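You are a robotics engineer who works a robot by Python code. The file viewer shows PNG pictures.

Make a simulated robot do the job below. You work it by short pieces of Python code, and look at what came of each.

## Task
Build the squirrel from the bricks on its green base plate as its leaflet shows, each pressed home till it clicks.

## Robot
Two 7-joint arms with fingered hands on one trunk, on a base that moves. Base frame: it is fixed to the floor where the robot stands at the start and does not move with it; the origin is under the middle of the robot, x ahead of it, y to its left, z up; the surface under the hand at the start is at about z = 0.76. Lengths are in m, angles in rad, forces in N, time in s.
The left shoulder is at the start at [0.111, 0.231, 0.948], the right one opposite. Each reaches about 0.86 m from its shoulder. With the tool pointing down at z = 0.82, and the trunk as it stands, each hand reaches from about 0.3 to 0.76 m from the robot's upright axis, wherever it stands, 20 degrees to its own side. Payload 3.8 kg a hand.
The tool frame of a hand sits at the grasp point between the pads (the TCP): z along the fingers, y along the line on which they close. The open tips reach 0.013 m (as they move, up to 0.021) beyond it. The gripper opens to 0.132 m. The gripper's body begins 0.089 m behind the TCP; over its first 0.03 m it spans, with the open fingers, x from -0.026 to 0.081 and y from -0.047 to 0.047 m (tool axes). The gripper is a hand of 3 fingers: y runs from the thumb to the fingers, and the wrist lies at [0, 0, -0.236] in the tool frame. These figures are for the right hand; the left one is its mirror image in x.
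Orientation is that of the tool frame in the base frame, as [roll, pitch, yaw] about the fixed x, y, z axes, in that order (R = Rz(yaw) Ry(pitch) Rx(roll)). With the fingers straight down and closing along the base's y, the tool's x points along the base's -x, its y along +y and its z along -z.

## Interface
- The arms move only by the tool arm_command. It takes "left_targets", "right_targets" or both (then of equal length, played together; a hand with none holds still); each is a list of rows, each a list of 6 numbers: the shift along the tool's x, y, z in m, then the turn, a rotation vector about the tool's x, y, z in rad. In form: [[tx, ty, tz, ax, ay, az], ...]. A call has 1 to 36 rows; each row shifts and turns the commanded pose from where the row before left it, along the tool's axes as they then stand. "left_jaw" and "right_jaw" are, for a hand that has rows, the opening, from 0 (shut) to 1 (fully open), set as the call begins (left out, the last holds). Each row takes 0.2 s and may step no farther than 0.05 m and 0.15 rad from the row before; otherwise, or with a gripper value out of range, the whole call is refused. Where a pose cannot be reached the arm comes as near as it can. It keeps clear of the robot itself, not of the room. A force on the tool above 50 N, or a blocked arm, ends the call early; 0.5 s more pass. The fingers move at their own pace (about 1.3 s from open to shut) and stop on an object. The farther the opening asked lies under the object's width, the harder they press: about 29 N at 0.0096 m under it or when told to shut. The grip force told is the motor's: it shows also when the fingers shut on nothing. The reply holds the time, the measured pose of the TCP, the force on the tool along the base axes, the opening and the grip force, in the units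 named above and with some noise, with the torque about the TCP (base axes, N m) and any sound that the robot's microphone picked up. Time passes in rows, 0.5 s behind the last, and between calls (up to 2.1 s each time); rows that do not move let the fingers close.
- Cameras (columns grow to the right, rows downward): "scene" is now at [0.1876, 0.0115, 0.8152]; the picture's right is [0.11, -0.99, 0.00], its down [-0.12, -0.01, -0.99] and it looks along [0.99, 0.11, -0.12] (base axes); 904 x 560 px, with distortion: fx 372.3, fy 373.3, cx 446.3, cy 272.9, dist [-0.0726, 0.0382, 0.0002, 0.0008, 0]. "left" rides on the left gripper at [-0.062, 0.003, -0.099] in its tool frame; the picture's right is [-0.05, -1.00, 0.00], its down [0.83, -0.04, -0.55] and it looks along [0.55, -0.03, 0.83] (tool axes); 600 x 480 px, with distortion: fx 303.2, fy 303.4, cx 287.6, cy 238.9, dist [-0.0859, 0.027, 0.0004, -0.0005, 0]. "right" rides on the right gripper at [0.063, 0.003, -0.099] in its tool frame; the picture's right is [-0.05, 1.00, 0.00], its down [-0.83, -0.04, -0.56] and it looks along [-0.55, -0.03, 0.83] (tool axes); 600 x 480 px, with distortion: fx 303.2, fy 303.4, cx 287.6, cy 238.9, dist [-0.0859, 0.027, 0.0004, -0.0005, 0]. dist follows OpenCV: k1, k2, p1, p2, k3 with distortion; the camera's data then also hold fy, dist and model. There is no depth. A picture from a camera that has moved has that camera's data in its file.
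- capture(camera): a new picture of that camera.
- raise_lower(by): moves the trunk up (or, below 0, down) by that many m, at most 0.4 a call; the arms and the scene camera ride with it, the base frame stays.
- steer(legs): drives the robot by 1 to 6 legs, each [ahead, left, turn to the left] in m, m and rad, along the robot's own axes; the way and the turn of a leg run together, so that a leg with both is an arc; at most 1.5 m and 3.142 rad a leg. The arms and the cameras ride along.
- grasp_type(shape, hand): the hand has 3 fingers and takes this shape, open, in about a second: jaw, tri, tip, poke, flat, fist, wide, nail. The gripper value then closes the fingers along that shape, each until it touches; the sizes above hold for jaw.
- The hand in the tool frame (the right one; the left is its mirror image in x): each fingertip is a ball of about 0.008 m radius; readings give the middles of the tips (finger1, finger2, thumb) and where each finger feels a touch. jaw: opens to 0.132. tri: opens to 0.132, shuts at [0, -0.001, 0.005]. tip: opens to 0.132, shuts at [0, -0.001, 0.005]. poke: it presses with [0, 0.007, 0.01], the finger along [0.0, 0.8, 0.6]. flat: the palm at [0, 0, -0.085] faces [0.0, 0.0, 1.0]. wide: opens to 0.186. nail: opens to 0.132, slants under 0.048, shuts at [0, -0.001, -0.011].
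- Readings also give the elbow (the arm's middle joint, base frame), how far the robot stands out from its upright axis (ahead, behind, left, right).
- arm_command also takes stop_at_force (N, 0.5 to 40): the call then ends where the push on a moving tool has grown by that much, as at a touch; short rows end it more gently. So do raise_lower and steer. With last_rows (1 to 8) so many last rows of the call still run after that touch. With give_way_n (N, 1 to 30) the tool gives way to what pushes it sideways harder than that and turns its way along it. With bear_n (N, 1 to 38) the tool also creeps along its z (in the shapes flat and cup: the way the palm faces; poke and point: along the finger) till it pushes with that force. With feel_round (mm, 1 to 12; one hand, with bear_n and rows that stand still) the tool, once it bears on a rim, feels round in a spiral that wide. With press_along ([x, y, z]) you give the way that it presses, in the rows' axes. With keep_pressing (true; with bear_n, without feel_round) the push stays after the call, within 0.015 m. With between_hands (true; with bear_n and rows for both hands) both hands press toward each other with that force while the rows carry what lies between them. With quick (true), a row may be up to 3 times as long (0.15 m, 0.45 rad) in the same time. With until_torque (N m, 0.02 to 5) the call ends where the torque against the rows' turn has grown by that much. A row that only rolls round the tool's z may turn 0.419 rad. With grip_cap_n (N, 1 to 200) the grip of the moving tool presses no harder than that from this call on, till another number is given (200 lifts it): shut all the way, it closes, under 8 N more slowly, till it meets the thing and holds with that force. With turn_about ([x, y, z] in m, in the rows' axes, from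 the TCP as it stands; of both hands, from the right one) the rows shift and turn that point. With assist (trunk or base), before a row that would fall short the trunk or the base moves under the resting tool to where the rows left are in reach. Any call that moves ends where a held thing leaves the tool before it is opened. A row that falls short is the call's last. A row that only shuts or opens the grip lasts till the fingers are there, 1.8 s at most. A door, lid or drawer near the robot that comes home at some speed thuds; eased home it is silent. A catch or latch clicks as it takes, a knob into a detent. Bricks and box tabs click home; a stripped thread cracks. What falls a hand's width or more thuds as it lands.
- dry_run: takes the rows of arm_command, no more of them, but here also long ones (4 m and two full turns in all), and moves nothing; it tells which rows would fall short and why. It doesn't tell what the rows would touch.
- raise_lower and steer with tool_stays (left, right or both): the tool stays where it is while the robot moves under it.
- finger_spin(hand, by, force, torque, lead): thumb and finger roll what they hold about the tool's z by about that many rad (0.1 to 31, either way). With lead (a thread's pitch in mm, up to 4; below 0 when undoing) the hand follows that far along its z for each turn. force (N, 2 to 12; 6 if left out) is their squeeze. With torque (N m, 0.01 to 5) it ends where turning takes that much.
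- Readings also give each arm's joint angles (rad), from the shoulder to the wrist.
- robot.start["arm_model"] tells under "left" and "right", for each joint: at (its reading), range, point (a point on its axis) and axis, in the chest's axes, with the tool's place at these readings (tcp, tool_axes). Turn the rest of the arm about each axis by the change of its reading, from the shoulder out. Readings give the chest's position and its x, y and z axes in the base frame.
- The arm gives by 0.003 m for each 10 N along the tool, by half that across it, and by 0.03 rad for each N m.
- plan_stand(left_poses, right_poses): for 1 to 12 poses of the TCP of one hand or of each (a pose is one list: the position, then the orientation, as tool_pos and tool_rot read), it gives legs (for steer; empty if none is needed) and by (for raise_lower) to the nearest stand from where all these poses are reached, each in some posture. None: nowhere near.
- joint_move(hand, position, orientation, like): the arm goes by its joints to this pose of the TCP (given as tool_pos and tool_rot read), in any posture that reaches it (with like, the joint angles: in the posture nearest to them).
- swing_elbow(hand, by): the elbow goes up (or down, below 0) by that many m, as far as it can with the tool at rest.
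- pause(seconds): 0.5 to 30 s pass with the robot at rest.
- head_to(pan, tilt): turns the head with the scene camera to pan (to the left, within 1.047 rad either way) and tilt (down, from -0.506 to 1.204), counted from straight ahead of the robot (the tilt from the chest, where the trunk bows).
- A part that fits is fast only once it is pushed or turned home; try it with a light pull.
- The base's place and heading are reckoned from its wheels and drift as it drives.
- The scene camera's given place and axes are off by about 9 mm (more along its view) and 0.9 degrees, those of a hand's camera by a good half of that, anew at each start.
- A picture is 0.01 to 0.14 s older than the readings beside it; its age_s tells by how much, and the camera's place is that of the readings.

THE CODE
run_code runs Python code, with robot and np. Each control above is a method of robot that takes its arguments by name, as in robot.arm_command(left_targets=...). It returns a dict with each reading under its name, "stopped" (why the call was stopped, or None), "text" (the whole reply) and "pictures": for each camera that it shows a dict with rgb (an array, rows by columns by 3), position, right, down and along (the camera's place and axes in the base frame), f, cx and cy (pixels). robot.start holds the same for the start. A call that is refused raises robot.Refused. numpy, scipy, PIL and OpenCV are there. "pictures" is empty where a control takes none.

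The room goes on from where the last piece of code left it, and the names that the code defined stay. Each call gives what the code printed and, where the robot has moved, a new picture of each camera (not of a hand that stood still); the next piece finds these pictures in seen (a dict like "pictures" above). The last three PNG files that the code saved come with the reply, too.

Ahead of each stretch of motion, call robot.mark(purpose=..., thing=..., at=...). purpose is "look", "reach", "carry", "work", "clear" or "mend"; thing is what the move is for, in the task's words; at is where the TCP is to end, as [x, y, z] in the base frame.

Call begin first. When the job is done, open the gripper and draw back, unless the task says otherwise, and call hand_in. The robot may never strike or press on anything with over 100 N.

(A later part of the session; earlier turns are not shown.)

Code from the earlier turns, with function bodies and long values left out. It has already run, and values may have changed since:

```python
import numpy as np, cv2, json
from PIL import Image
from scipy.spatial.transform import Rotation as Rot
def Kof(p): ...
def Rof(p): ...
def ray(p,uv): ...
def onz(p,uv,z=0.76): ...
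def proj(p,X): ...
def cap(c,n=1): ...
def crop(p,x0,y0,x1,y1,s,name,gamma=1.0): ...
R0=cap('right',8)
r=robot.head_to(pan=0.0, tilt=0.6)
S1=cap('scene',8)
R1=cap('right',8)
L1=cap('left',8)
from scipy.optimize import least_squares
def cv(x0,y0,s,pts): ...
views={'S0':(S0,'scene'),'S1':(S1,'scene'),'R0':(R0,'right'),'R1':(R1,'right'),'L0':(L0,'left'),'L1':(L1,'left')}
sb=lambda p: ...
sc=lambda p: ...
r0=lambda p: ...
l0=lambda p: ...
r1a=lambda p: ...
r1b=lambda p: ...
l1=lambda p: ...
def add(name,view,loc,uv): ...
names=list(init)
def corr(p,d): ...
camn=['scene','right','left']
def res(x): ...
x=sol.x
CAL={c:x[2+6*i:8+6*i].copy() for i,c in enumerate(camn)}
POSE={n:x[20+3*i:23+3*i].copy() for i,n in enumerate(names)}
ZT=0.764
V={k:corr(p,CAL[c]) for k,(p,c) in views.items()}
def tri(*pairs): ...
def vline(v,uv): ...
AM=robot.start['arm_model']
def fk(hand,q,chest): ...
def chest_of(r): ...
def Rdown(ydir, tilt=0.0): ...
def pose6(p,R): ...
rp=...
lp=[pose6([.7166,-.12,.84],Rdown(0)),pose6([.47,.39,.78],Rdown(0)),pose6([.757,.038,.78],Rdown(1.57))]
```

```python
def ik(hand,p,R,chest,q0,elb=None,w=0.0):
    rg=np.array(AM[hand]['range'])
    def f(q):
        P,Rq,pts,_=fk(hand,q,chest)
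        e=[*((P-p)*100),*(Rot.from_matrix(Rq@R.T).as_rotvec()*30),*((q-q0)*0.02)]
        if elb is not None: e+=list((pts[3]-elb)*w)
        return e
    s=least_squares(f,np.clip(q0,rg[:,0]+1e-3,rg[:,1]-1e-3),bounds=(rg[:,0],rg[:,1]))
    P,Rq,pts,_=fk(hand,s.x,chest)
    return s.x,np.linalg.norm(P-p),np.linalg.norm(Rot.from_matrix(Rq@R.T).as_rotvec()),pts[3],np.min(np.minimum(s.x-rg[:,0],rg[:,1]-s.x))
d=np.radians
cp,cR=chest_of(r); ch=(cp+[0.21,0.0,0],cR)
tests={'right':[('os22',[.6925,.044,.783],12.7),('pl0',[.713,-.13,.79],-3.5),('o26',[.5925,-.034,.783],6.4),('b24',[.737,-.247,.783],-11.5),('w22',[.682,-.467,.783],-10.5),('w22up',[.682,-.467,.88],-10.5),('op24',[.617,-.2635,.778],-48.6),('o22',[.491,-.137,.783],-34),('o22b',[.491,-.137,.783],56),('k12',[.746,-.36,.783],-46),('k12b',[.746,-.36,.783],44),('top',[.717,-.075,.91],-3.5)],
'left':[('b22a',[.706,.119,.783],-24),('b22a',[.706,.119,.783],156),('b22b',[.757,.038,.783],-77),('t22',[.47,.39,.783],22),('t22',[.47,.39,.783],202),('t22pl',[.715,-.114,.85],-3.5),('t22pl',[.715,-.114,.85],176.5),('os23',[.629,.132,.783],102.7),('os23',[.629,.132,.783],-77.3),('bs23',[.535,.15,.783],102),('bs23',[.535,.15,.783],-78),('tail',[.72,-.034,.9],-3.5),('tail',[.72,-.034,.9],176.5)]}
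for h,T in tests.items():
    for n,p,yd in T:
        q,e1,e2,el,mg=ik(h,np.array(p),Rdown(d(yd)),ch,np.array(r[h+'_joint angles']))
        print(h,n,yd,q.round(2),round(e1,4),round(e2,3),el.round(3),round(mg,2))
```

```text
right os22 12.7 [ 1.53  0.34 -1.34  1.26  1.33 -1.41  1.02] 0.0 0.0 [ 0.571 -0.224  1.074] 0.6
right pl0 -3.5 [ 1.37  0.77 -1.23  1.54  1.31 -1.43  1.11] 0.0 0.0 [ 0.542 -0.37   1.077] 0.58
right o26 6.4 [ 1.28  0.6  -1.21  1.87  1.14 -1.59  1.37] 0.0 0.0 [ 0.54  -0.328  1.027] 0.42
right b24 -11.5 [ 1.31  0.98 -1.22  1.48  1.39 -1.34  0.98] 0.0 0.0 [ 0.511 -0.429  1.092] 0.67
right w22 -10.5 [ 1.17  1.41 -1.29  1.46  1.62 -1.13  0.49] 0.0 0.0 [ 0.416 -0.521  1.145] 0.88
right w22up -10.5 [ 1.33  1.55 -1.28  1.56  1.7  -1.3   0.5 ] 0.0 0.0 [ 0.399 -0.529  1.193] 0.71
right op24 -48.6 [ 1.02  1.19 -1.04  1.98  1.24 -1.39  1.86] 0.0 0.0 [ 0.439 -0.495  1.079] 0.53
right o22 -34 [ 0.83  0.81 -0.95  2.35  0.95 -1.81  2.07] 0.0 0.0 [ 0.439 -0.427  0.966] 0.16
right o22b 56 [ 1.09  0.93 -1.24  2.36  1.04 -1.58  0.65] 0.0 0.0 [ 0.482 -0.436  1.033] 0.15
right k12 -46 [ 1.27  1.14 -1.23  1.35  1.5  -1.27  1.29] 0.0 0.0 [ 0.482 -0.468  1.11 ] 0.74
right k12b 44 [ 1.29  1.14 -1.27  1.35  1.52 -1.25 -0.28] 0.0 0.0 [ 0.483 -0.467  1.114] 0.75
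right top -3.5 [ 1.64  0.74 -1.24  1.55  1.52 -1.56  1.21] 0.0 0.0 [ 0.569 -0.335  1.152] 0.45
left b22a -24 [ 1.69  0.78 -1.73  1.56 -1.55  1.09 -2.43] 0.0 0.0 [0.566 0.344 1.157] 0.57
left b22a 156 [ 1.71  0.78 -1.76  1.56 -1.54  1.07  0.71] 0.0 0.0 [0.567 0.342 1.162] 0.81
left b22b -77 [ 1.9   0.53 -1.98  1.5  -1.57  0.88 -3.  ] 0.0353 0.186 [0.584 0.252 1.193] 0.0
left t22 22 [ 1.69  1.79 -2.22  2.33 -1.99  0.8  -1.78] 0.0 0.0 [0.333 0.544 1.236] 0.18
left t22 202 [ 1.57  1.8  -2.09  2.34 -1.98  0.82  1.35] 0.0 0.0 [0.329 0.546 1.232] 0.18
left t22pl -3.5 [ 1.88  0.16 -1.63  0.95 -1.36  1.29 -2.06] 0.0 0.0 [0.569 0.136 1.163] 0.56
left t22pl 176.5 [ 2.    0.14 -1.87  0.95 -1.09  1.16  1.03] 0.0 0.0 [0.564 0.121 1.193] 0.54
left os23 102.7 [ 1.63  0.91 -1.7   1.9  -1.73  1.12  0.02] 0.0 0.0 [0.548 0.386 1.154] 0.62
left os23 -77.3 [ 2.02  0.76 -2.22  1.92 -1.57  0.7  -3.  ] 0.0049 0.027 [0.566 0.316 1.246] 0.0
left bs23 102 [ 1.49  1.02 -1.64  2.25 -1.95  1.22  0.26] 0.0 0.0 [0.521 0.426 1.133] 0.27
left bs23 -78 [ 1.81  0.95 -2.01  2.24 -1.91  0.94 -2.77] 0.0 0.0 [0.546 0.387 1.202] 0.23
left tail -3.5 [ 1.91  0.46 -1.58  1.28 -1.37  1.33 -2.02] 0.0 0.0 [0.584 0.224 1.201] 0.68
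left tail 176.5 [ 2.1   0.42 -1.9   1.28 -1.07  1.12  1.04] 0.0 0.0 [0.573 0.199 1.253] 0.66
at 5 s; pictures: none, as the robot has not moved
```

```python
from scipy.spatial.transform import Slerp
LAST=r
CMD={}
def meas(h,rr=None):
    rr=rr or LAST
    return np.array(rr[h+'_tool_pos']),Rot.from_euler('xyz',rr[h+'_tool_rot']).as_matrix()
def sync(h): CMD[h]=meas(h)
sync('left'); sync('right')
def curve(pts,rad=0.05):
    pts=[np.array(p,float) for p in pts]; out=[pts[0]]
    for i in range(1,len(pts)-1):
        a,b,c=pts[i-1],pts[i],pts[i+1]; la,lc=np.linalg.norm(b-a),np.linalg.norm(c-b)
        ra=min(rad,la*(0.75 if i==1 else .5)); rc=min(rad,lc*(0.75 if i==len(pts)-2 else .5))
        p0=b+(a-b)/la*ra; p2=b+(c-b)/lc*rc
        for t in np.linspace(0,1,16): out.append((1-t)**2*p0+2*t*(1-t)*b+t*t*p2)
    out.append(pts[-1]); out=np.array(out)
    s=np.r_[0,np.cumsum(np.linalg.norm(np.diff(out,axis=0),axis=1))]
    return out,s
def prof(N):
    k=np.arange(N)+.5; ramp=min(3.,N/2); v=np.minimum(1,np.minimum(k,N-k)/ramp)**0.8
    return np.r_[0,np.cumsum(v)]/v.sum()
def plan(h,way,R1=None,N=None,v=0.04,rot=(0,1),rad=0.05,longway=False):
    p0,R0_=CMD[h]; R1=R0_ if R1 is None else R1
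    out,s=curve([p0]+list(way),rad); rv=Rot.from_matrix(R0_.T@R1).as_rotvec()
    if longway: rv=rv-2*np.pi*rv/np.linalg.norm(rv)
    for n in ([N] if N else range(1,37)):
        u=prof(n); P=np.stack([np.interp(u*s[-1],s,out[:,i]) for i in range(3)],1)
        w=np.clip((u-rot[0])/(rot[1]-rot[0]),0,1)
        if np.max(np.diff(u))*s[-1]<=v and np.max(np.diff(w))*np.linalg.norm(rv)<=0.145: break
    return [(P[i],R0_@Rot.from_rotvec(rv*w[i]).as_matrix()) for i in range(n+1)]
def rows_of(tr):
    return [[float(v) for v in list(a[1].T@(b[0]-a[0]))+list(Rot.from_matrix(a[1].T@b[1]).as_rotvec())] for a,b in zip(tr[:-1],tr[1:])]
def brief(rr,hands):
    print('t',rr['time_s'],'stopped:',rr['stopped'],'| chest',rr['chest position'],'robot',rr['robot x, y, heading'],'out',rr['stands out'])
    for h in hands:
        p,R=meas(h,rr); e=Rot.from_matrix(R@CMD[h][1].T).as_rotvec()
        print(' ',h,p,'d_cmd mm',((p-CMD[h][0])*1000).round(1),'deg',np.degrees(e).round(2),'F',rr[h+'_force'],'T',rr[h+'_torque'],'open',rr[h+'_opening'],'grip',rr[h+'_gripper_force'])
        print('   q',rr[h+'_joint angles'],'elbow',rr[h+'_elbow'],'tips',rr[h+'_fingertips'])
    known=('time_s','chest position','robot x, y, heading','stands out','chest axes','head pan, tilt','trunk travel left (down, up)')
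    sfx=('tool_pos','tool_rot','force','torque','opening','gripper_force','shape','fingertips','joint angles','elbow')
    for line in rr['text'].split('\n'):
        k=line.split(':')[0]
        if k in known or any(k==h+'_'+s_ for h in('left','right') for s_ in sfx): continue
        print('  >>',line)
def run(trs,jaw=None,**kw):
    global LAST
    a={}
    for h,tr in trs.items(): a[h+'_targets']=rows_of(tr)
    for h,o in (jaw or {}).items(): a[h+'_jaw']=float(np.clip(o/0.132,0,1))
    LAST=robot.arm_command(**a,**kw)
    for h,tr in trs.items(): CMD[h]=tr[-1]
    brief(LAST,list(trs)); return LAST
def dry(trs):
    print(robot.dry_run(**{h+'_targets':rows_of(tr) for h,tr in trs.items()})['text'])
tR=plan('right',[[0.3825,-0.034,0.90]],Rdown(d(6.4)),N=15)
tL=plan('left',[[0.26,0.39,0.95]],Rdown(d(22)),N=15)
print(np.abs(rows_of(tR)).max(0),np.linalg.norm(np.array(rows_of(tL))[:,:3],axis=1).max())
dry({'right':tR,'left':tL})
for i in range(3): print(robot.capture(camera='right')['pictures']['right']['position'])
```

```text
[0.0142 0.0158 0.0236 0.     0.0002 0.1182] 0.03798260184240912
every row is in reach
left fingertips at the last pose, as now bent (base frame): [[0.334, 0.407, 0.946], [0.325, 0.429, 0.946], [0.191, 0.362, 0.947]]
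right fingertips at the last pose, as now bent (base frame): [[0.456, -0.014, 0.895], [0.458, -0.038, 0.895], [0.309, -0.042, 0.896]]
[ 0.3117 -0.2262  1.2912]
[ 0.3117 -0.2262  1.2912]
[ 0.3117 -0.2262  1.2912]
at 5 s; pictures: scene
```

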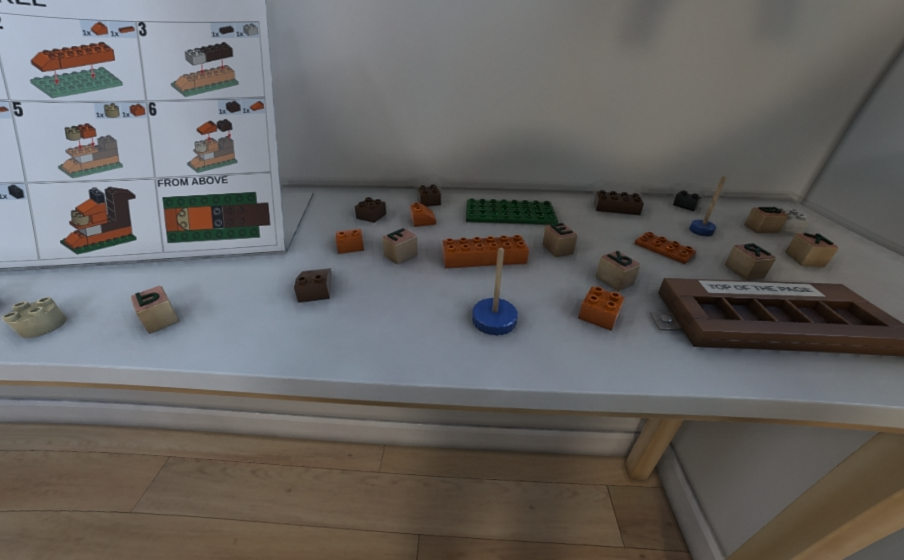

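```python
robot.mark(purpose="reach", thing="orange 2x6 brick", at=[0.5925,-0.034,0.90])
rr=run({'right':tR,'left':tL},jaw={'right':0.052,'left':0.052})
```

```text
t 8.1 stopped: None | chest [0.0047, -0.0005, 1.1604] robot [0.0014, 0.0019, -0.005] out [0.453, 0.28, 0.623, 0.389]
  right [ 0.384  -0.0353  0.8998] d_cmd mm [ 1.5 -1.3 -0.2] deg [-0.15 -0.17 -0.09] F [-0.5, 0.4, -0.5] T [0.03, -0.03, 0.0] open 0.0508 grip 0.1
   q [1.765, 0.756, -1.452, 1.976, 1.567, -1.388, 1.482] elbow [0.3584, -0.3285, 1.191] tips [[0.0119, 0.0339, 0.0061], [-0.0117, 0.034, 0.0063], [0.0003, -0.0349, 0.0045]]
  left [0.2595 0.3868 0.9522] d_cmd mm [-0.5 -3.2  2.2] deg [ 0.19 -0.02  0.13] F [-0.1, -0.6, -0.7] T [0.02, 0.02, 0.02] open 0.0508 grip 0.0
   q [2.005, 2.14, -1.881, 2.471, -1.473, 1.356, -2.072] elbow [0.0163, 0.5485, 1.2483] tips [[-0.0121, 0.0338, 0.004], [0.0117, 0.0345, 0.0053], [0.0001, -0.0353, 0.0048]]
  >> left joints allow a turn about the tool's z of: [0.873, -5.061]
  >> right joints allow a turn about the tool's z of: [1.396, -4.363]
at 8 s; pictures: scene, right, left
```

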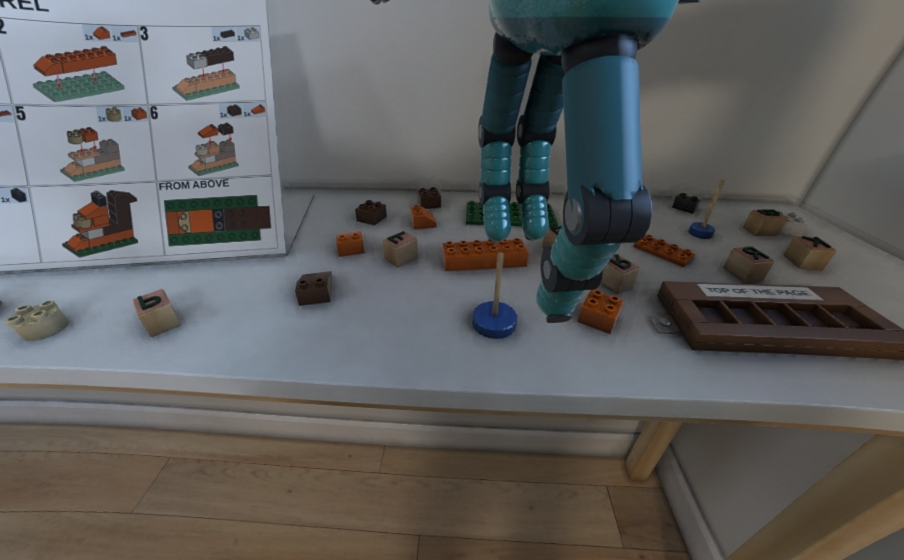

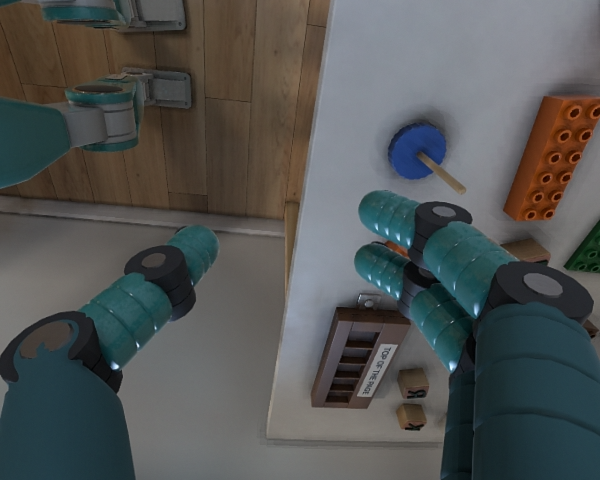

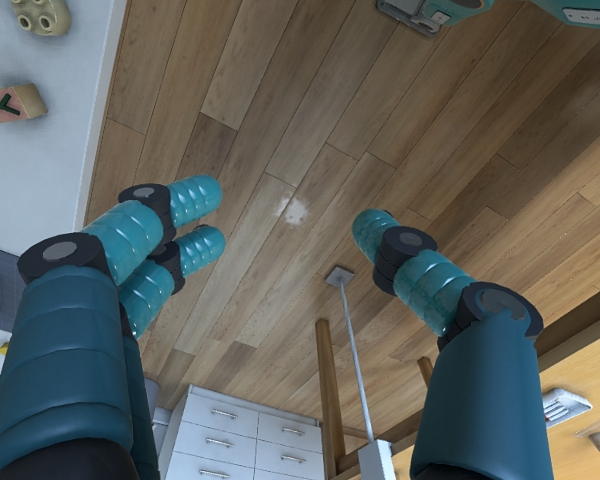

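```python
S2=cap('scene',4); R2=cap('right',6); L2=cap('left',4)
# nominal mounts from the start data
MNT={}
for h in('left','right'):
    ps=[];Rs=[]
    for rr_,pp in ((robot.start,robot.start['pictures'][h]),(r,{'left':L1,'right':R1}[h])):
        p,R=meas(h,rr_); ps.append(R.T@(pp['position']-p)); Rs.append(R.T@Rof(pp))
    print(h,ps,[Rot.from_matrix(a).as_rotvec() for a in Rs])
    MNT[h]=(np.mean(ps,0),Rot.from_matrix(Rs).mean().as_matrix())
def tool_of(h,pp):
    R=Rof(pp)@MNT[h][1].T; return pp['position']-R@MNT[h][0],R
for h,pp in(('right',R2),('left',L2),('right',seen['right']),('right',LAST['pictures']['right'])):
    p,R=tool_of(h,pp); print(h,p,(p-CMD[h][0])*1000,np.degrees(Rot.from_matrix(R@CMD[h][1].T).as_rotvec()))
def toolcam(h,pp):
    q=dict(pp); q['position']=MNT[h][0]; q['right'],q['down'],q['along']=MNT[h][1].T
    return corr(q,CAL[h])
tc=toolcam('right',R2)
def onx(p,uv,xx):
    dd=ray(p,uv); return p['position']+dd*((xx-p['position'][0])/dd[:,0])[:,None]
print('thumb',onx(tc,[(42,342),(153,260)],0.012),'finger',onx(tc,[(543,285),(443,211)],0.022))
print('tips proj',proj(tc,LAST['right_fingertips']))
crop(R2,0,80,600,480,2.5,'a.png',0.7); crop(S2,360,0,760,340,3,'b.png',0.7)
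```

```text
left [array([-0.063 ,  0.0041, -0.1008]), array([-0.0627,  0.0042, -0.0999])] [array([-0.4523,  0.478 , -1.5708]), array([-0.4483,  0.4741, -1.5722])]
right [array([ 0.0607,  0.0037, -0.0975]), array([ 0.0617,  0.0044, -0.0995])] [array([-0.4501, -0.4775,  1.5682]), array([-0.4514, -0.476 ,  1.57  ])]
Traceback (most recent call last):
  File "code14", line 13, in <module>
    for h,pp in(('right',R2),('left',L2),('right',seen['right']),('right',LAST['pictures']['right'])):
                                                                          ~~~~~~~~~~~~~~~~^^^^^^^^^
KeyError: 'right'
at 8 s; pictures: none, as the robot has not moved
```

```python
MNT['right']=(np.array([0.0622,0.0035,-0.099]),MNT['right'][1]); MNT['left']=(np.array([-0.0624,0.0035,-0.0995]),MNT['left'][1])
for h,pp in(('right',R2),('left',L2),('right',seen['right'])):
    p,R=tool_of(h,pp); print(h,p,(p-CMD[h][0])*1000,np.degrees(Rot.from_matrix(R@CMD[h][1].T).as_rotvec()))
def toolcam(h,pp):
    q=dict(pp); q['position']=MNT[h][0]; q['right'],q['down'],q['along']=MNT[h][1].T
    return corr(q,CAL[h])
tc=toolcam('right',R2)
def onx(p,uv,xx):
    dd=ray(p,uv); return p['position']+dd*((xx-p['position'][0])/dd[:,0])[:,None]
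print('thumb',onx(tc,[(42,342),(153,260)],0.012),'finger',onx(tc,[(543,285),(443,211)],0.022))
print('tips proj',proj(tc,LAST['right_fingertips']))
crop(R2,0,80,600,480,2.5,'a.png',0.7); crop(S2,360,0,760,340,3,'b.png',0.7)
```

```text
right [ 0.3835 -0.0358  0.9006] [ 1.0377 -1.7548  0.5731] [-0.1384 -0.3541 -0.2103]
left [0.2607 0.3884 0.9535] [ 0.7329 -1.5727  3.5187] [ 0.3374 -0.0345  0.0063]
right [ 0.3835 -0.0358  0.9006] [ 1.0377 -1.7548  0.5731] [-0.1384 -0.3541 -0.2103]
thumb [[ 0.012  -0.0564 -0.0558]
 [ 0.012  -0.0409 -0.0258]] finger [[ 0.022   0.053  -0.0539]
 [ 0.022   0.0458 -0.0214]]
tips proj [[375.8972 201.4778]
 [370.0872 251.2009]
 [202.9049 236.9552]]
at 8 s; pictures: a.png, b.png
```

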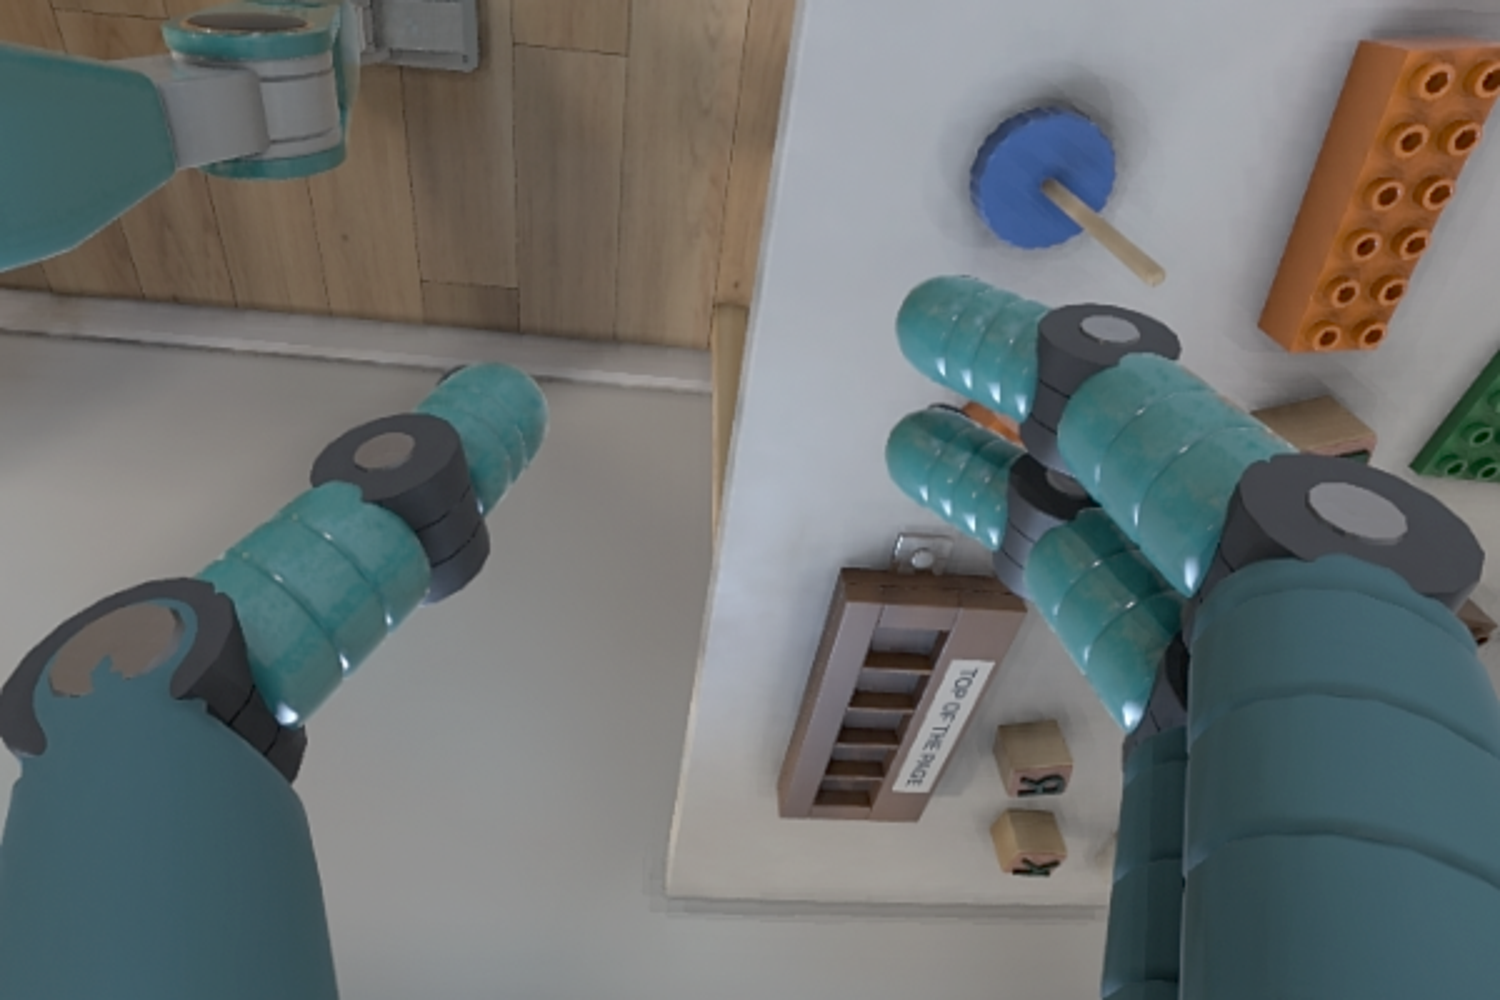

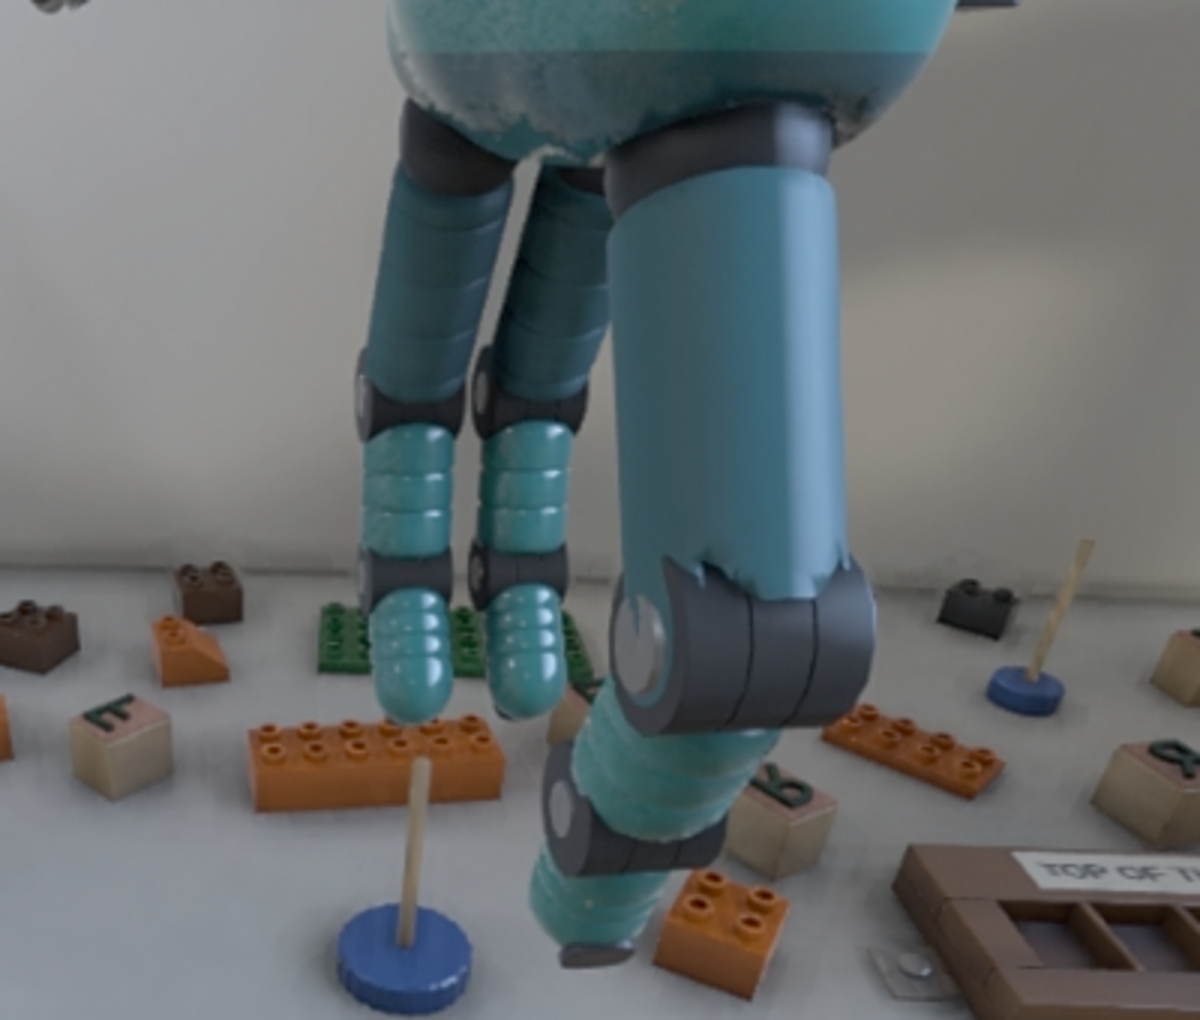

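```python
robot.mark(purpose="reach", thing="orange 2x6 brick", at=[0.5925,-0.034,0.90])
LAST=robot.steer(legs=[[0.21,0.0,0.0]])
print(LAST['text'])
LAST=robot.head_to(pan=-0.1,tilt=0.68)
sync('left'); sync('right'); brief(LAST,['right','left'])
```

```text
time_s: 10.3
left_tool_pos: [0.4747, 0.3861, 0.9521]
left_tool_rot: [3.141, 0.001, 1.952]
left_force: [-0.5, -0.5, 0.1]
left_torque: [-0.01, -0.03, 0.01]
left_opening: 0.0508
left_gripper_force: 0.1
left_shape: jaw
left_fingertips: [[-0.0121, 0.0338, 0.004], [0.0117, 0.0345, 0.0053], [0.0001, -0.0353, 0.0048]]
left_joint angles: [2.005, 2.142, -1.881, 2.471, -1.471, 1.353, -2.072]
left_elbow: [0.235, 0.5467, 1.2503]
right_tool_pos: [0.5979, -0.0385, 0.9015]
right_tool_rot: [3.139, 0.001, 1.678]
right_force: [0.1, 0.4, 0.2]
right_torque: [0.01, -0.03, 0.02]
right_opening: 0.0508
right_gripper_force: 0.0
right_shape: jaw
right_fingertips: [[0.0119, 0.0339, 0.0061], [-0.0117, 0.034, 0.0063], [0.0003, -0.0349, 0.0045]]
right_joint angles: [1.765, 0.757, -1.452, 1.979, 1.567, -1.388, 1.482]
right_elbow: [0.5736, -0.3307, 1.1927]
trunk travel left (down, up): [-0.455, 0.027]
robot x, y, heading: [0.2141, 0.0004, -0.004]
stands out: [0.452, 0.28, 0.623, 0.39]
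chest position: [0.2189, -0.0001, 1.1604]
chest axes: [[0.9704, -0.0043, -0.2413], [0.0045, 1.0, 0.0], [0.2413, -0.0011, 0.9704]]
head pan, tilt: [0.002, 0.599]
t 11.3 stopped: None | chest [0.2196, -0.0001, 1.1601] robot [0.2143, 0.0004, -0.004] out [0.452, 0.28, 0.623, 0.39]
  right [ 0.5983 -0.038   0.9006] d_cmd mm [0. 0. 0.] deg [0. 0. 0.] F [0.0, -0.2, -0.3] T [0.02, -0.01, 0.0] open 0.0508 grip 0.1
   q [1.765, 0.757, -1.452, 1.979, 1.567, -1.388, 1.482] elbow [0.5744, -0.3304, 1.1913] tips [[0.0119, 0.0339, 0.0061], [-0.0117, 0.034, 0.0063], [0.0003, -0.0349, 0.0045]]
  left [0.4761 0.3855 0.9526] d_cmd mm [0. 0. 0.] deg [0. 0. 0.] F [0.1, -0.1, -0.4] T [0.03, -0.01, -0.04] open 0.0508 grip 0.1
   q [2.005, 2.142, -1.881, 2.471, -1.471, 1.353, -2.072] elbow [0.235, 0.5467, 1.2503] tips [[-0.0121, 0.0338, 0.004], [0.0117, 0.0345, 0.0053], [0.0001, -0.0353, 0.0048]]
at 11 s; pictures: scene, right, left
```

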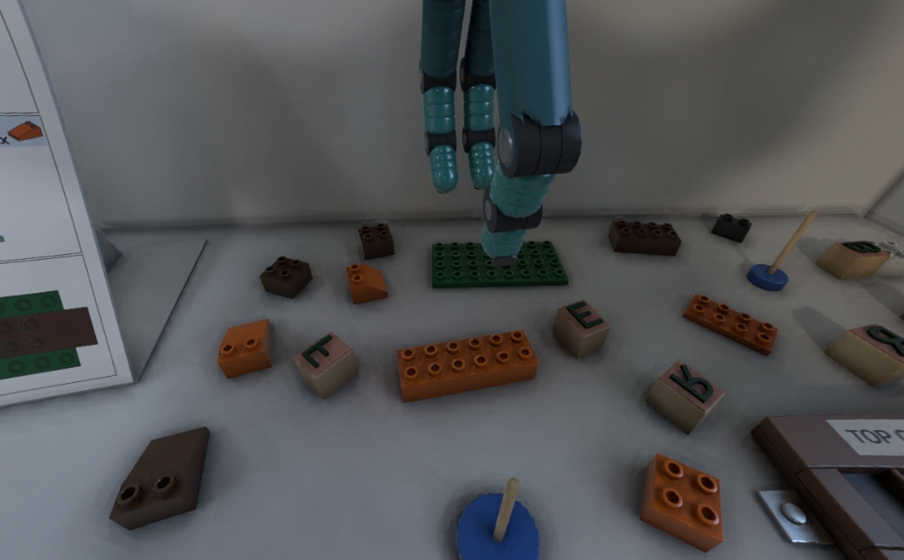

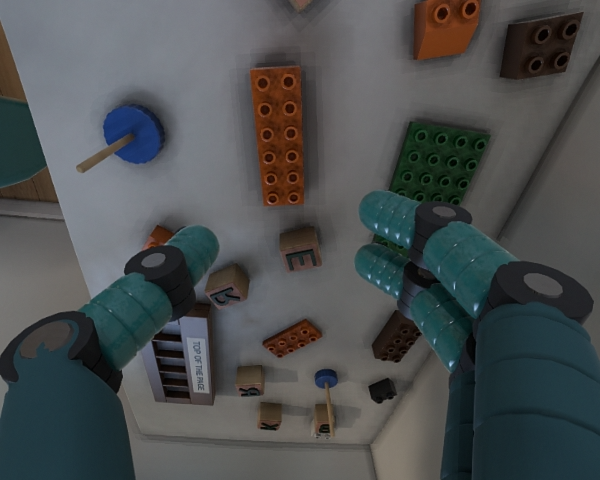

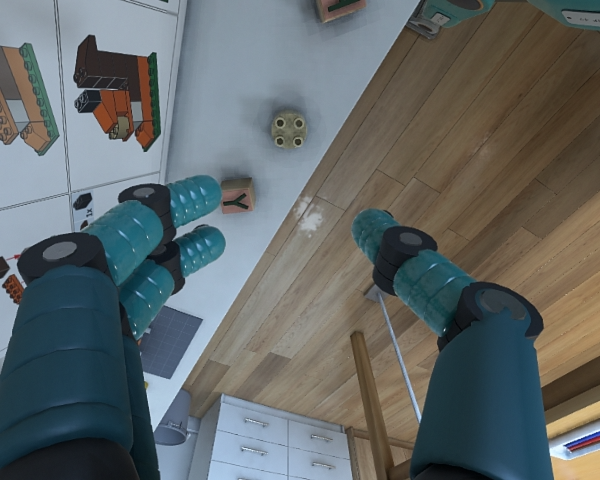

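```python
S3=cap('scene',8); R3=cap('right',8); L3=cap('left',8)
crop(R3,230,0,600,230,4,'a.png',0.7); crop(S3,90,200,600,540,3,'b.png',0.7)
Image.fromarray(np.rot90((((L3['rgb'][0:330,0:330]/255.)**0.8)*255).astype(np.uint8),-1)).resize((1320,1320),Image.BICUBIC).save('c.png')
```

```text
at 11 s; pictures: a.png, b.png, c.png
```

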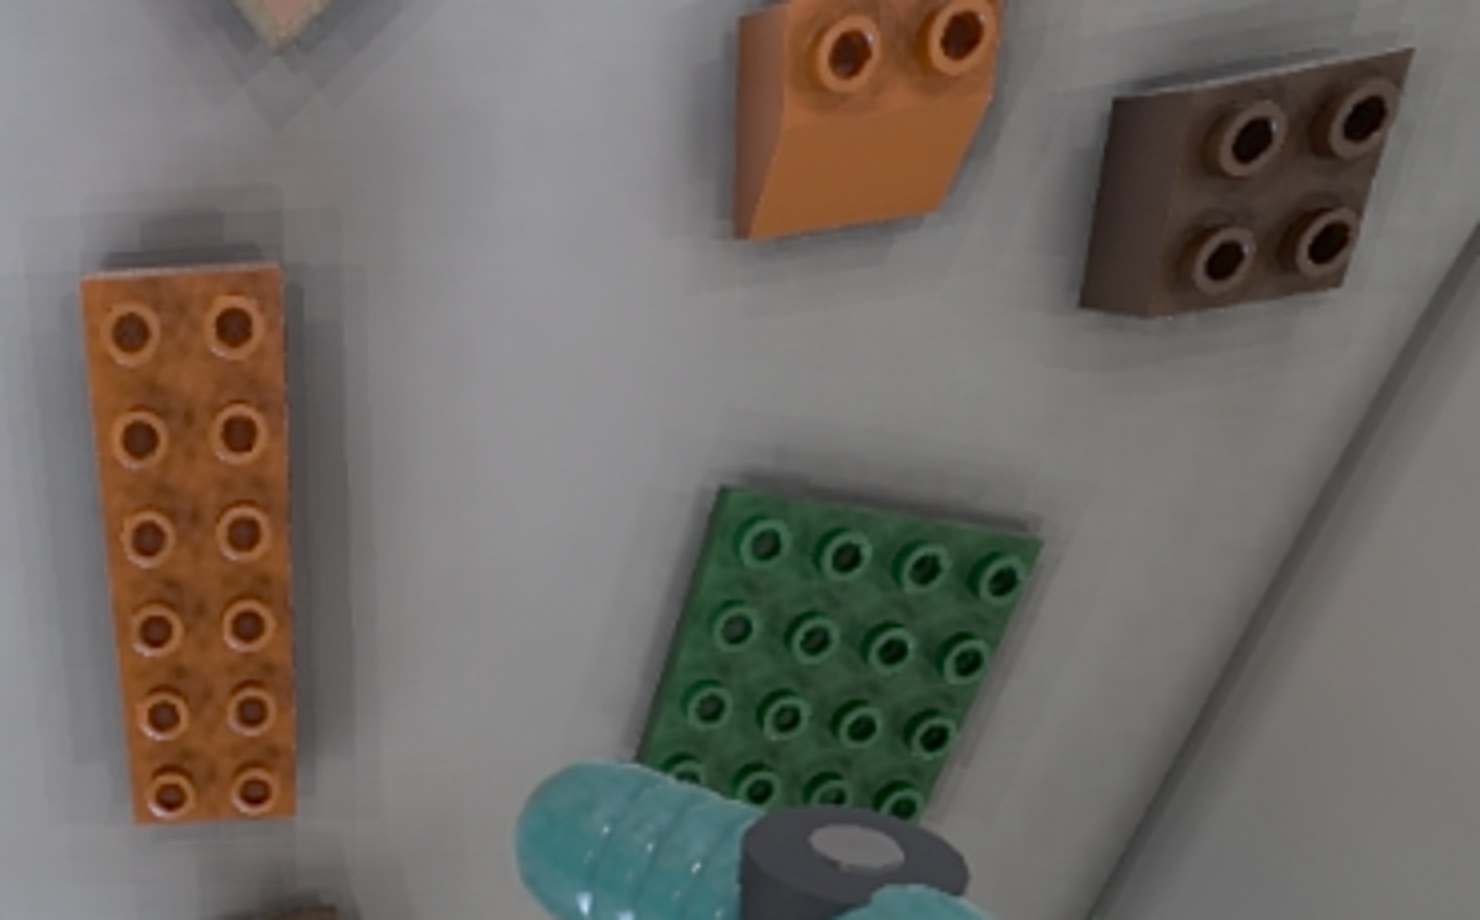

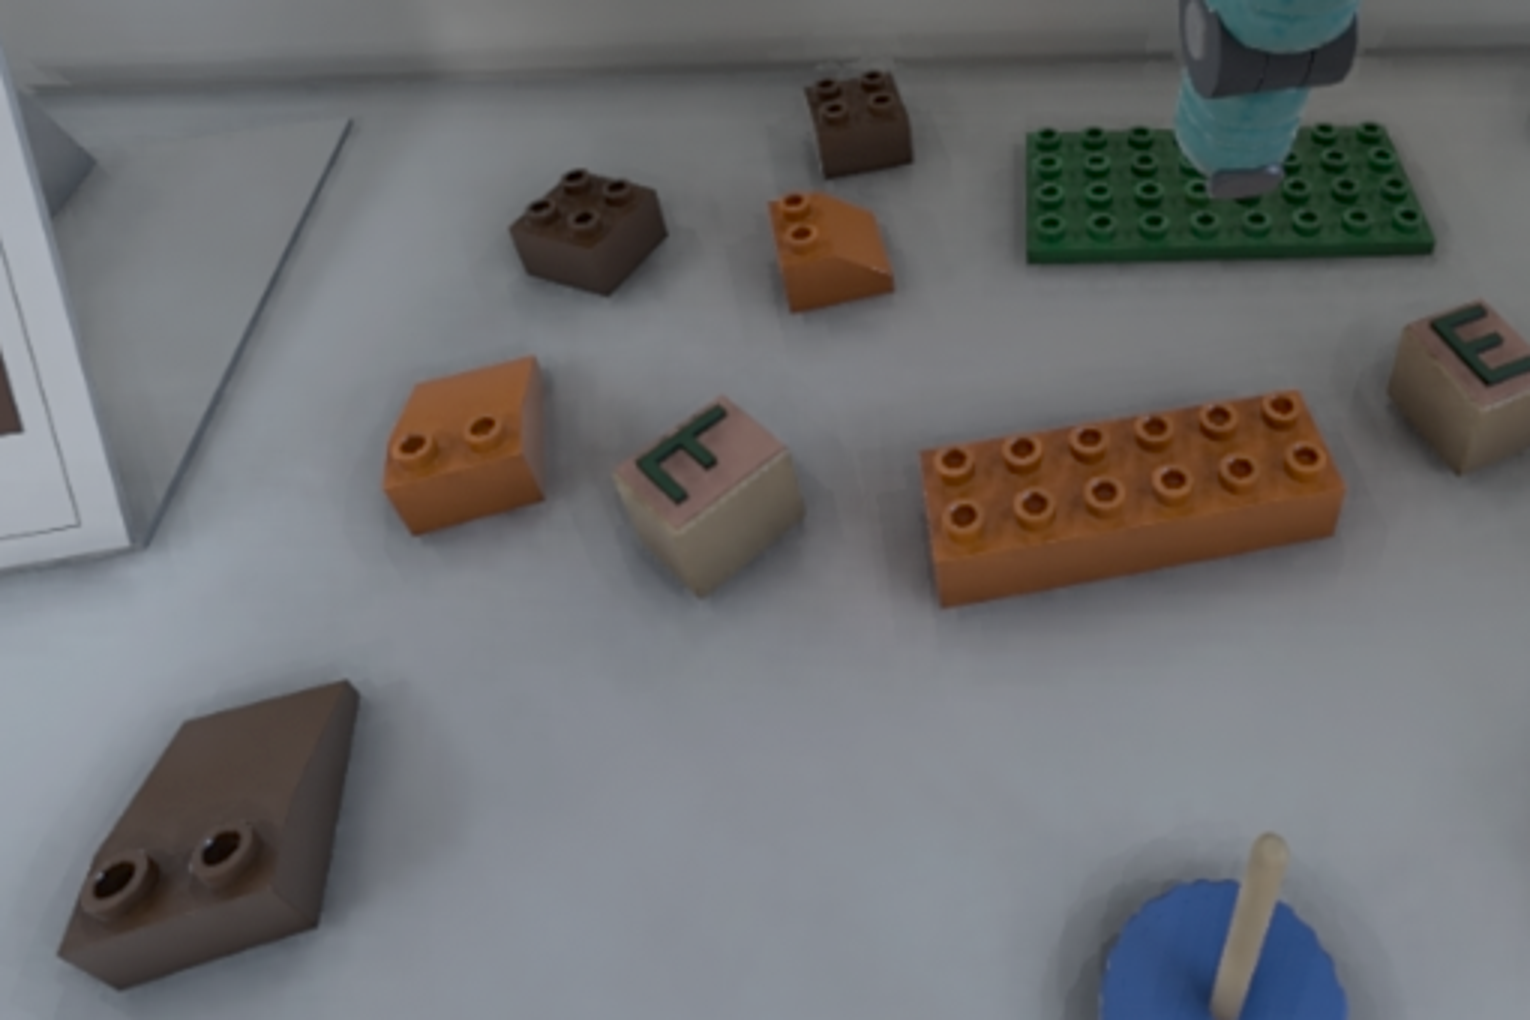

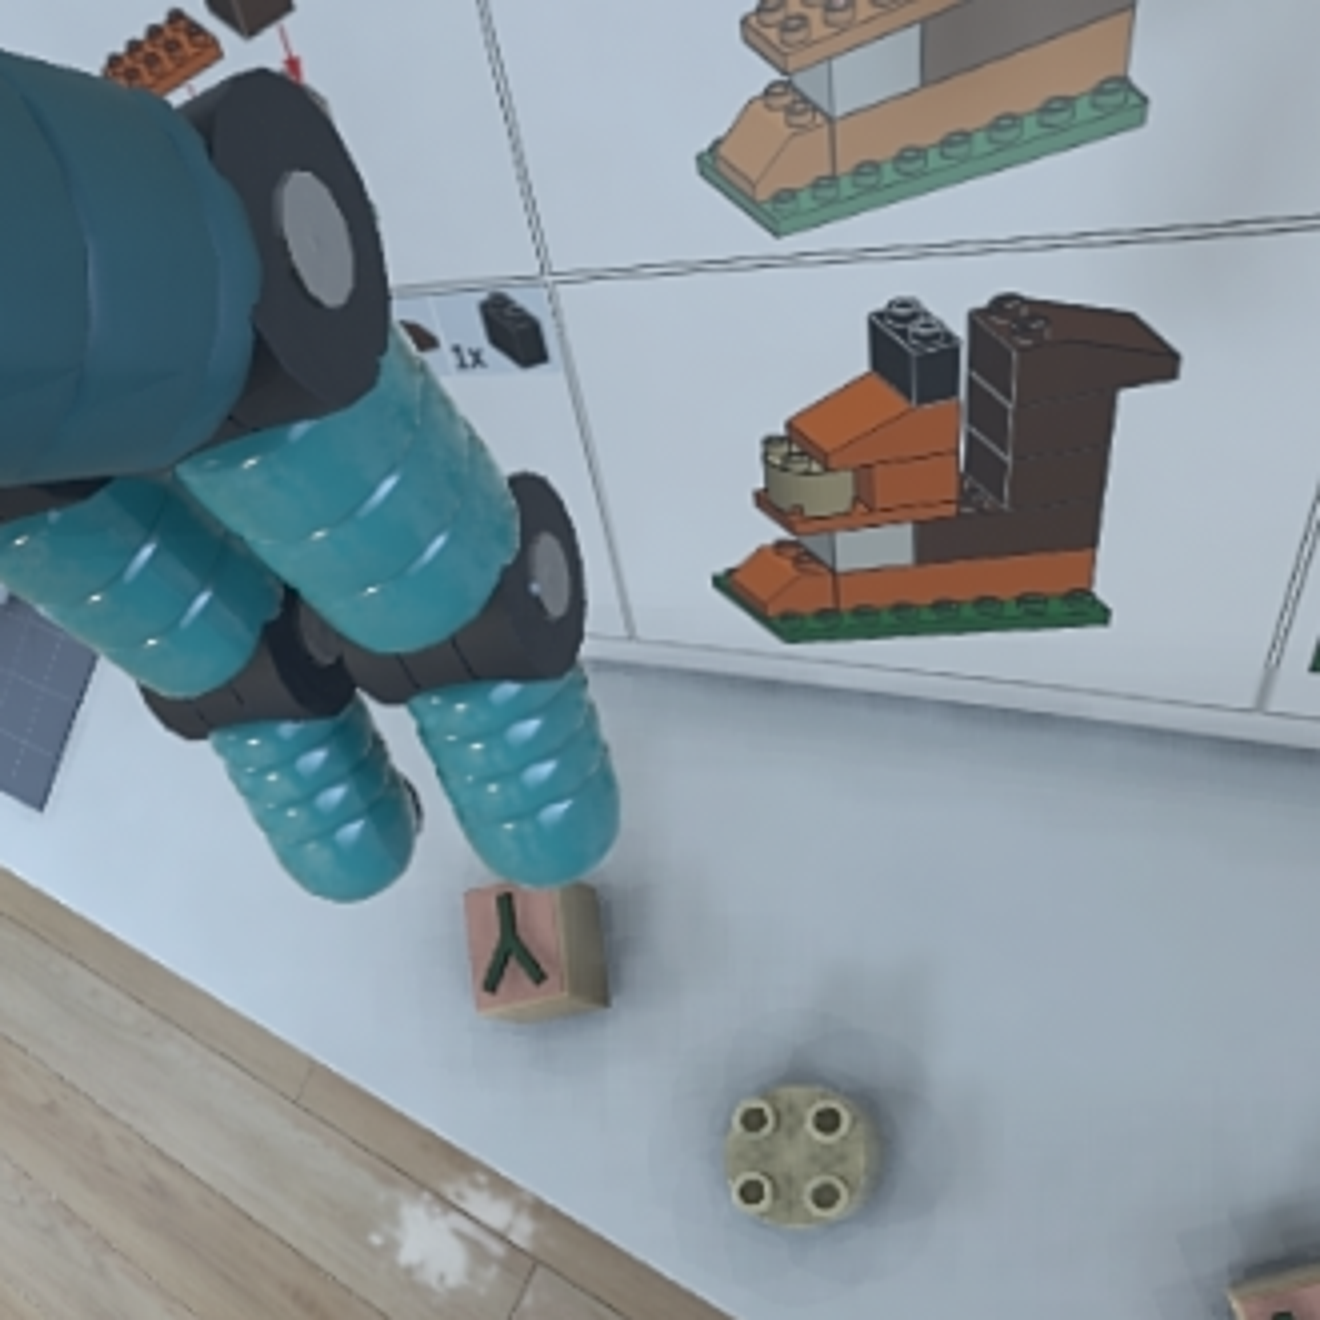

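```python
from scipy.ndimage import map_coordinates, gaussian_filter
G=dict(hs=.0044,ri=.003,ro=.0047,H=.0192,hp=.0064,lip=.005,gap=.0001,hb=.0064)
P16=0.016
KIND={'o26':('box',6,2,'H'),'o22':('box',2,2,'H'),'op24':('box',4,2,'hp'),'b24':('box',4,2,'H'),'k12':('box',1,2,'H'),'w22':('box',2,2,'H'),'os23':('slope',3,2,'H'),'bs23':('slope',3,2,'H'),'os22':('slope',2,2,'H'),'b22a':('box',2,2,'H'),'b22b':('box',2,2,'H'),'t22':('round',2,2,'H'),'base':('box',8,4,'hb')}
def geom(n,G):
    k,nu,nv,hk=KIND[n]; a=nu*P16/2-G['gap']; b=nv*P16/2-G['gap']; H=G[hk]
    if k=='slope':
        pr=[(-a,0),(a,0),(a,G['lip']),(-nu*P16/2+P16,H),(-a,H)]; us=[-(nu-1)/2]
    else:
        pr=[(-a,0),(a,0),(a,H),(-a,H)]; us=np.arange(nu)-(nu-1)/2
    studs=np.array([(u*P16,v*P16) for u in us for v in np.arange(nv)-(nv-1)/2])
    return k,a,b,H,pr,studs
def samples(n,G,step=0.002):
    k,a,b,H,pr,studs=geom(n,G); X=[];T=[];Y=[]
    nom=geom(n,dict(G,gap=0,lip=.005,H=.0192,hp=.0064,hb=.0064))
    def seg(p,q,L,ty):
        p=np.array(p);q=np.array(q); m=max(1,int(L/step)-1); t=(np.arange(m)+1)/(m+1)
        X.append(p+t[:,None]*(q-p)); T.append(np.tile((q-p)/np.linalg.norm(q-p),(m,1))); Y.append(np.full(m,ty))
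    def circ(c,rr,m,ty):
        t=np.arange(m)*2*np.pi/m
        X.append(np.c_[c[0]+rr*np.cos(t),c[1]+rr*np.sin(t),np.full(m,c[2])]); T.append(np.c_[-np.sin(t),np.cos(t),0*t]); Y.append(np.full(m,ty))
    if k=='round':
        circ((0,0,H),a,48,0); circ((0,0,0),a,48,3)
    else:
        for i,(p,q) in enumerate(zip(pr,pr[1:]+pr[:1])):
            pn=nom[4]; L=np.linalg.norm(np.array(pn[i])-pn[(i+1)%len(pn)])
            for s in(-b,b): seg((p[0],s,p[1]),(q[0],s,q[1]),L,3 if i==0 else 0)
            seg((p[0],-b,p[1]),(p[0],b,p[1]),2*nom[2],3 if p[1]==0 else 0)
    for s in studs:
        circ((s[0],s[1],H+G['hs']),G['ri'],12,1); circ((s[0],s[1],H+G['hs']),G['ro'],12,2)
    return np.concatenate(X),np.concatenate(T),np.concatenate(Y)
def hidden(n,pose,o,X,eps=0.0004):
    # is the segment from o to X blocked by brick n
    k,a,b,H,pr,studs=geom(n,G); t,R=pose; o=(o-t)@R; D=(X-t)@R-o; L=np.linalg.norm(D,axis=1); tmax=1-eps/L
    def slab(pl):
        lo=np.zeros(len(D)); hi=tmax.copy()
        for nn,dd in pl:
            den=D@nn; num=dd-o@nn
            with np.errstate(all='ignore'): tt=num/den
            hi=np.where(den>0,np.minimum(hi,tt),hi); lo=np.where(den<0,np.maximum(lo,tt),lo)
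        return lo,hi
    def cyl(c,rr,z0,z1):
        lo,hi=slab([(np.array([0,0,1.]),z1),(np.array([0,0,-1.]),-z0)])
        oc=o[:2]-c; A=(D[:,:2]**2).sum(1); B=D[:,:2]@oc; C=oc@oc-rr*rr; disc=B*B-A*C
        sq=np.sqrt(np.maximum(disc,0)); return (disc>0)&(np.maximum(lo,(-B-sq)/A)<np.minimum(hi,(-B+sq)/A))
    if k=='round': hid=cyl(np.zeros(2),a-1e-4,0,H-1e-4)
    else:
        pl=[(np.array([0,1.,0]),b-1e-4),(np.array([0,-1.,0]),b-1e-4)]
        for p,q in zip(pr,pr[1:]+pr[:1]):
            nn=np.array([q[1]-p[1],0,-(q[0]-p[0])]); nn/=np.linalg.norm(nn); pl.append((nn,nn@[p[0],0,p[1]]-1e-4))
        lo,hi=slab(pl); hid=lo<hi
    Xl=o+D
    for s in studs:
        own=(np.linalg.norm(Xl[:,:2]-s,axis=1)<G['ro']+3e-4)&(abs(Xl[:,2]-H-G['hs'])<3e-4)
        hid|=cyl(s,G['ro']+0.0006,H,H+G['hs']+0.0003)&~own
    return hid
def pj(p,cam,X):
    Xc=(X-cam[0])@cam[1]; z=Xc[:,2]; x_=Xc[:,0]/z; y_=Xc[:,1]/z; k1,k2,p1,p2,k3=p['dist']; r2=x_*x_+y_*y_; f=1+k1*r2+k2*r2*r2
    return np.c_[p['f']*(x_*f+2*p1*x_*y_+p2*(r2+2*x_*x_))+p['cx'],p['fy']*(y_*f+p1*(r2+2*y_*y_)+2*p2*x_*y_)+p['cy']]
def camof(p,dd=np.zeros(6)):
    R=Rof(p); return p['position']+R@dd[:3],R@Rot.from_rotvec(dd[3:]).as_matrix()
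def prep(p):
    if 'im' in p: return p
    a=p.get('f32',p['rgb']).astype(np.float32)
    p['im']=np.stack([gaussian_filter(a[...,i],0.6) for i in range(3)],-1)
    b=p['im']; teal=(b[...,2]>b[...,0]*1.35+6)&(b[...,1]>b[...,0]*1.3+5)&(b[...,2]>0.8*b[...,1])
    m=cv2.morphologyEx(teal.astype(np.uint8),cv2.MORPH_OPEN,np.ones((3,3)))
    p['mask']=cv2.dilate(cv2.morphologyEx(m,cv2.MORPH_CLOSE,np.ones((9,9))),np.ones((7,7)))>0
    return p
def p3(x_,y_,t,z): return np.array([x_,y_,z]),Rot.from_rotvec([0,0,t]).as_matrix()
def match(p,cam,n,poses,rng=3.0,gmin=4.0):
    prep(p); X,T,Y=samples(n,G); t,R=poses[n]; W=X@R.T+t
    uv=pj(p,cam,W); uv2=pj(p,cam,W+(T@R.T)*1e-4); tt=uv2-uv; ln=np.linalg.norm(tt,axis=1); tt/=ln[:,None]
    nn=np.c_[-tt[:,1],tt[:,0]]; Hh,Ww=p['mask'].shape; Xc=(W-cam[0])@cam[1]
    ok=(Xc[:,2]>0.02)&(uv[:,0]>4)&(uv[:,0]<Ww-5)&(uv[:,1]>4)&(uv[:,1]<Hh-5)&(np.abs(Xc[:,:2]).max(1)<1.5*Xc[:,2])
    if not ok.any(): return None
    for m,ps in poses.items():
        if np.linalg.norm(ps[0][:2]-t[:2])<0.15: ok&=~hidden(m,ps,cam[0],W)
    ok[ok]&=~p['mask'][uv[ok,1].round().astype(int),uv[ok,0].round().astype(int)]
    scale=p['f']/Xc[:,2]*1e-3   # px per mm
    ok&=~((Y==2)&(scale<1.4))&~((Y==1)&(scale<0.75))
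    idx=np.where(ok)[0]
    if len(idx)<4: return None
    s=np.arange(-rng-1,rng+1.01,0.25); pts=uv[idx,None,:]+s[None,:,None]*nn[idx,None,:]
    pr=np.stack([map_coordinates(p['im'][...,c],[pts[...,1],pts[...,0]],order=1,mode='nearest') for c in range(3)],-1)
    g=(pr[:,4:]-pr[:,:-4]); s=s[2:-2]; lum=g.sum(-1)/np.sqrt(3); chroma=np.linalg.norm(g-g.mean(-1,keepdims=True),axis=-1)
    y=Y[idx][:,None]
    # the normal of a circle seen from above points outward
    mag=np.where(y==1,np.maximum(lum,0),np.where(y==2,np.maximum(-lum,0),np.sqrt(0.5*lum**2+4*chroma**2)))
    pk=np.zeros_like(mag,bool); pk[:,1:-1]=(mag[:,1:-1]>=mag[:,:-2])&(mag[:,1:-1]>mag[:,2:])
    sc_=np.where(pk,mag*np.exp(-0.5*(s/(0.7*rng))**2),0); j=sc_.argmax(1); ii=np.arange(len(j)); good=pk[ii,j]&(mag[ii,j]>gmin)
    j=np.clip(j,1,len(s)-2); a,b,c=mag[ii,j-1],mag[ii,j],mag[ii,j+1]; off=s[j]+0.25*0.5*(a-c)/np.minimum(a-2*b+c,-1e-6)
    w=np.clip(b/15,0.25,1)*np.where(Y[idx]==3,0.6,1)
    k=good; 
    if k.sum()<4: return None
    return dict(idx=idx[k],q=uv[idx[k]]+off[k,None]*nn[idx[k]],nn=nn[idx[k]],w=w[k],off=off[k],Y=Y[idx[k]])
def overlay(p,cam,poses,box,s,name,which=None,gamma=0.7):
    x0,y0,x1,y1=box; a=((p['rgb'][y0:y1,x0:x1]/255.)**gamma*255).astype(np.uint8)
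    a=cv2.resize(a,None,fx=s,fy=s,interpolation=cv2.INTER_CUBIC)
    for n in (which or poses):
        X,T,Y=samples(n,G,0.001); t,R=poses[n]; W=X@R.T+t; Xc=(W-cam[0])@cam[1]; ok=(Xc[:,2]>0.02)&(np.abs(Xc[:,:2]).max(1)<1.5*Xc[:,2])
        for m,ps in poses.items(): ok&=~hidden(m,ps,cam[0],W)
        for u in (pj(p,cam,W[ok])+0.5-[x0,y0])*s-0.5:
            cv2.circle(a,(int(u[0]*16),int(u[1]*16)),20,(0,255,255),-1,cv2.LINE_AA,4)
    Image.fromarray(a).save(name)
poses={n:p3(*POSE[n],ZT) for n in POSE}
overlay(R3,camof(R3,CAL['right']),poses,(230,0,600,420),3,'a.png'); overlay(S3,camof(S3,CAL['scene']),poses,(90,180,904,560),2,'b.png')
```

```text
at 11 s; pictures: a.png, b.png
```

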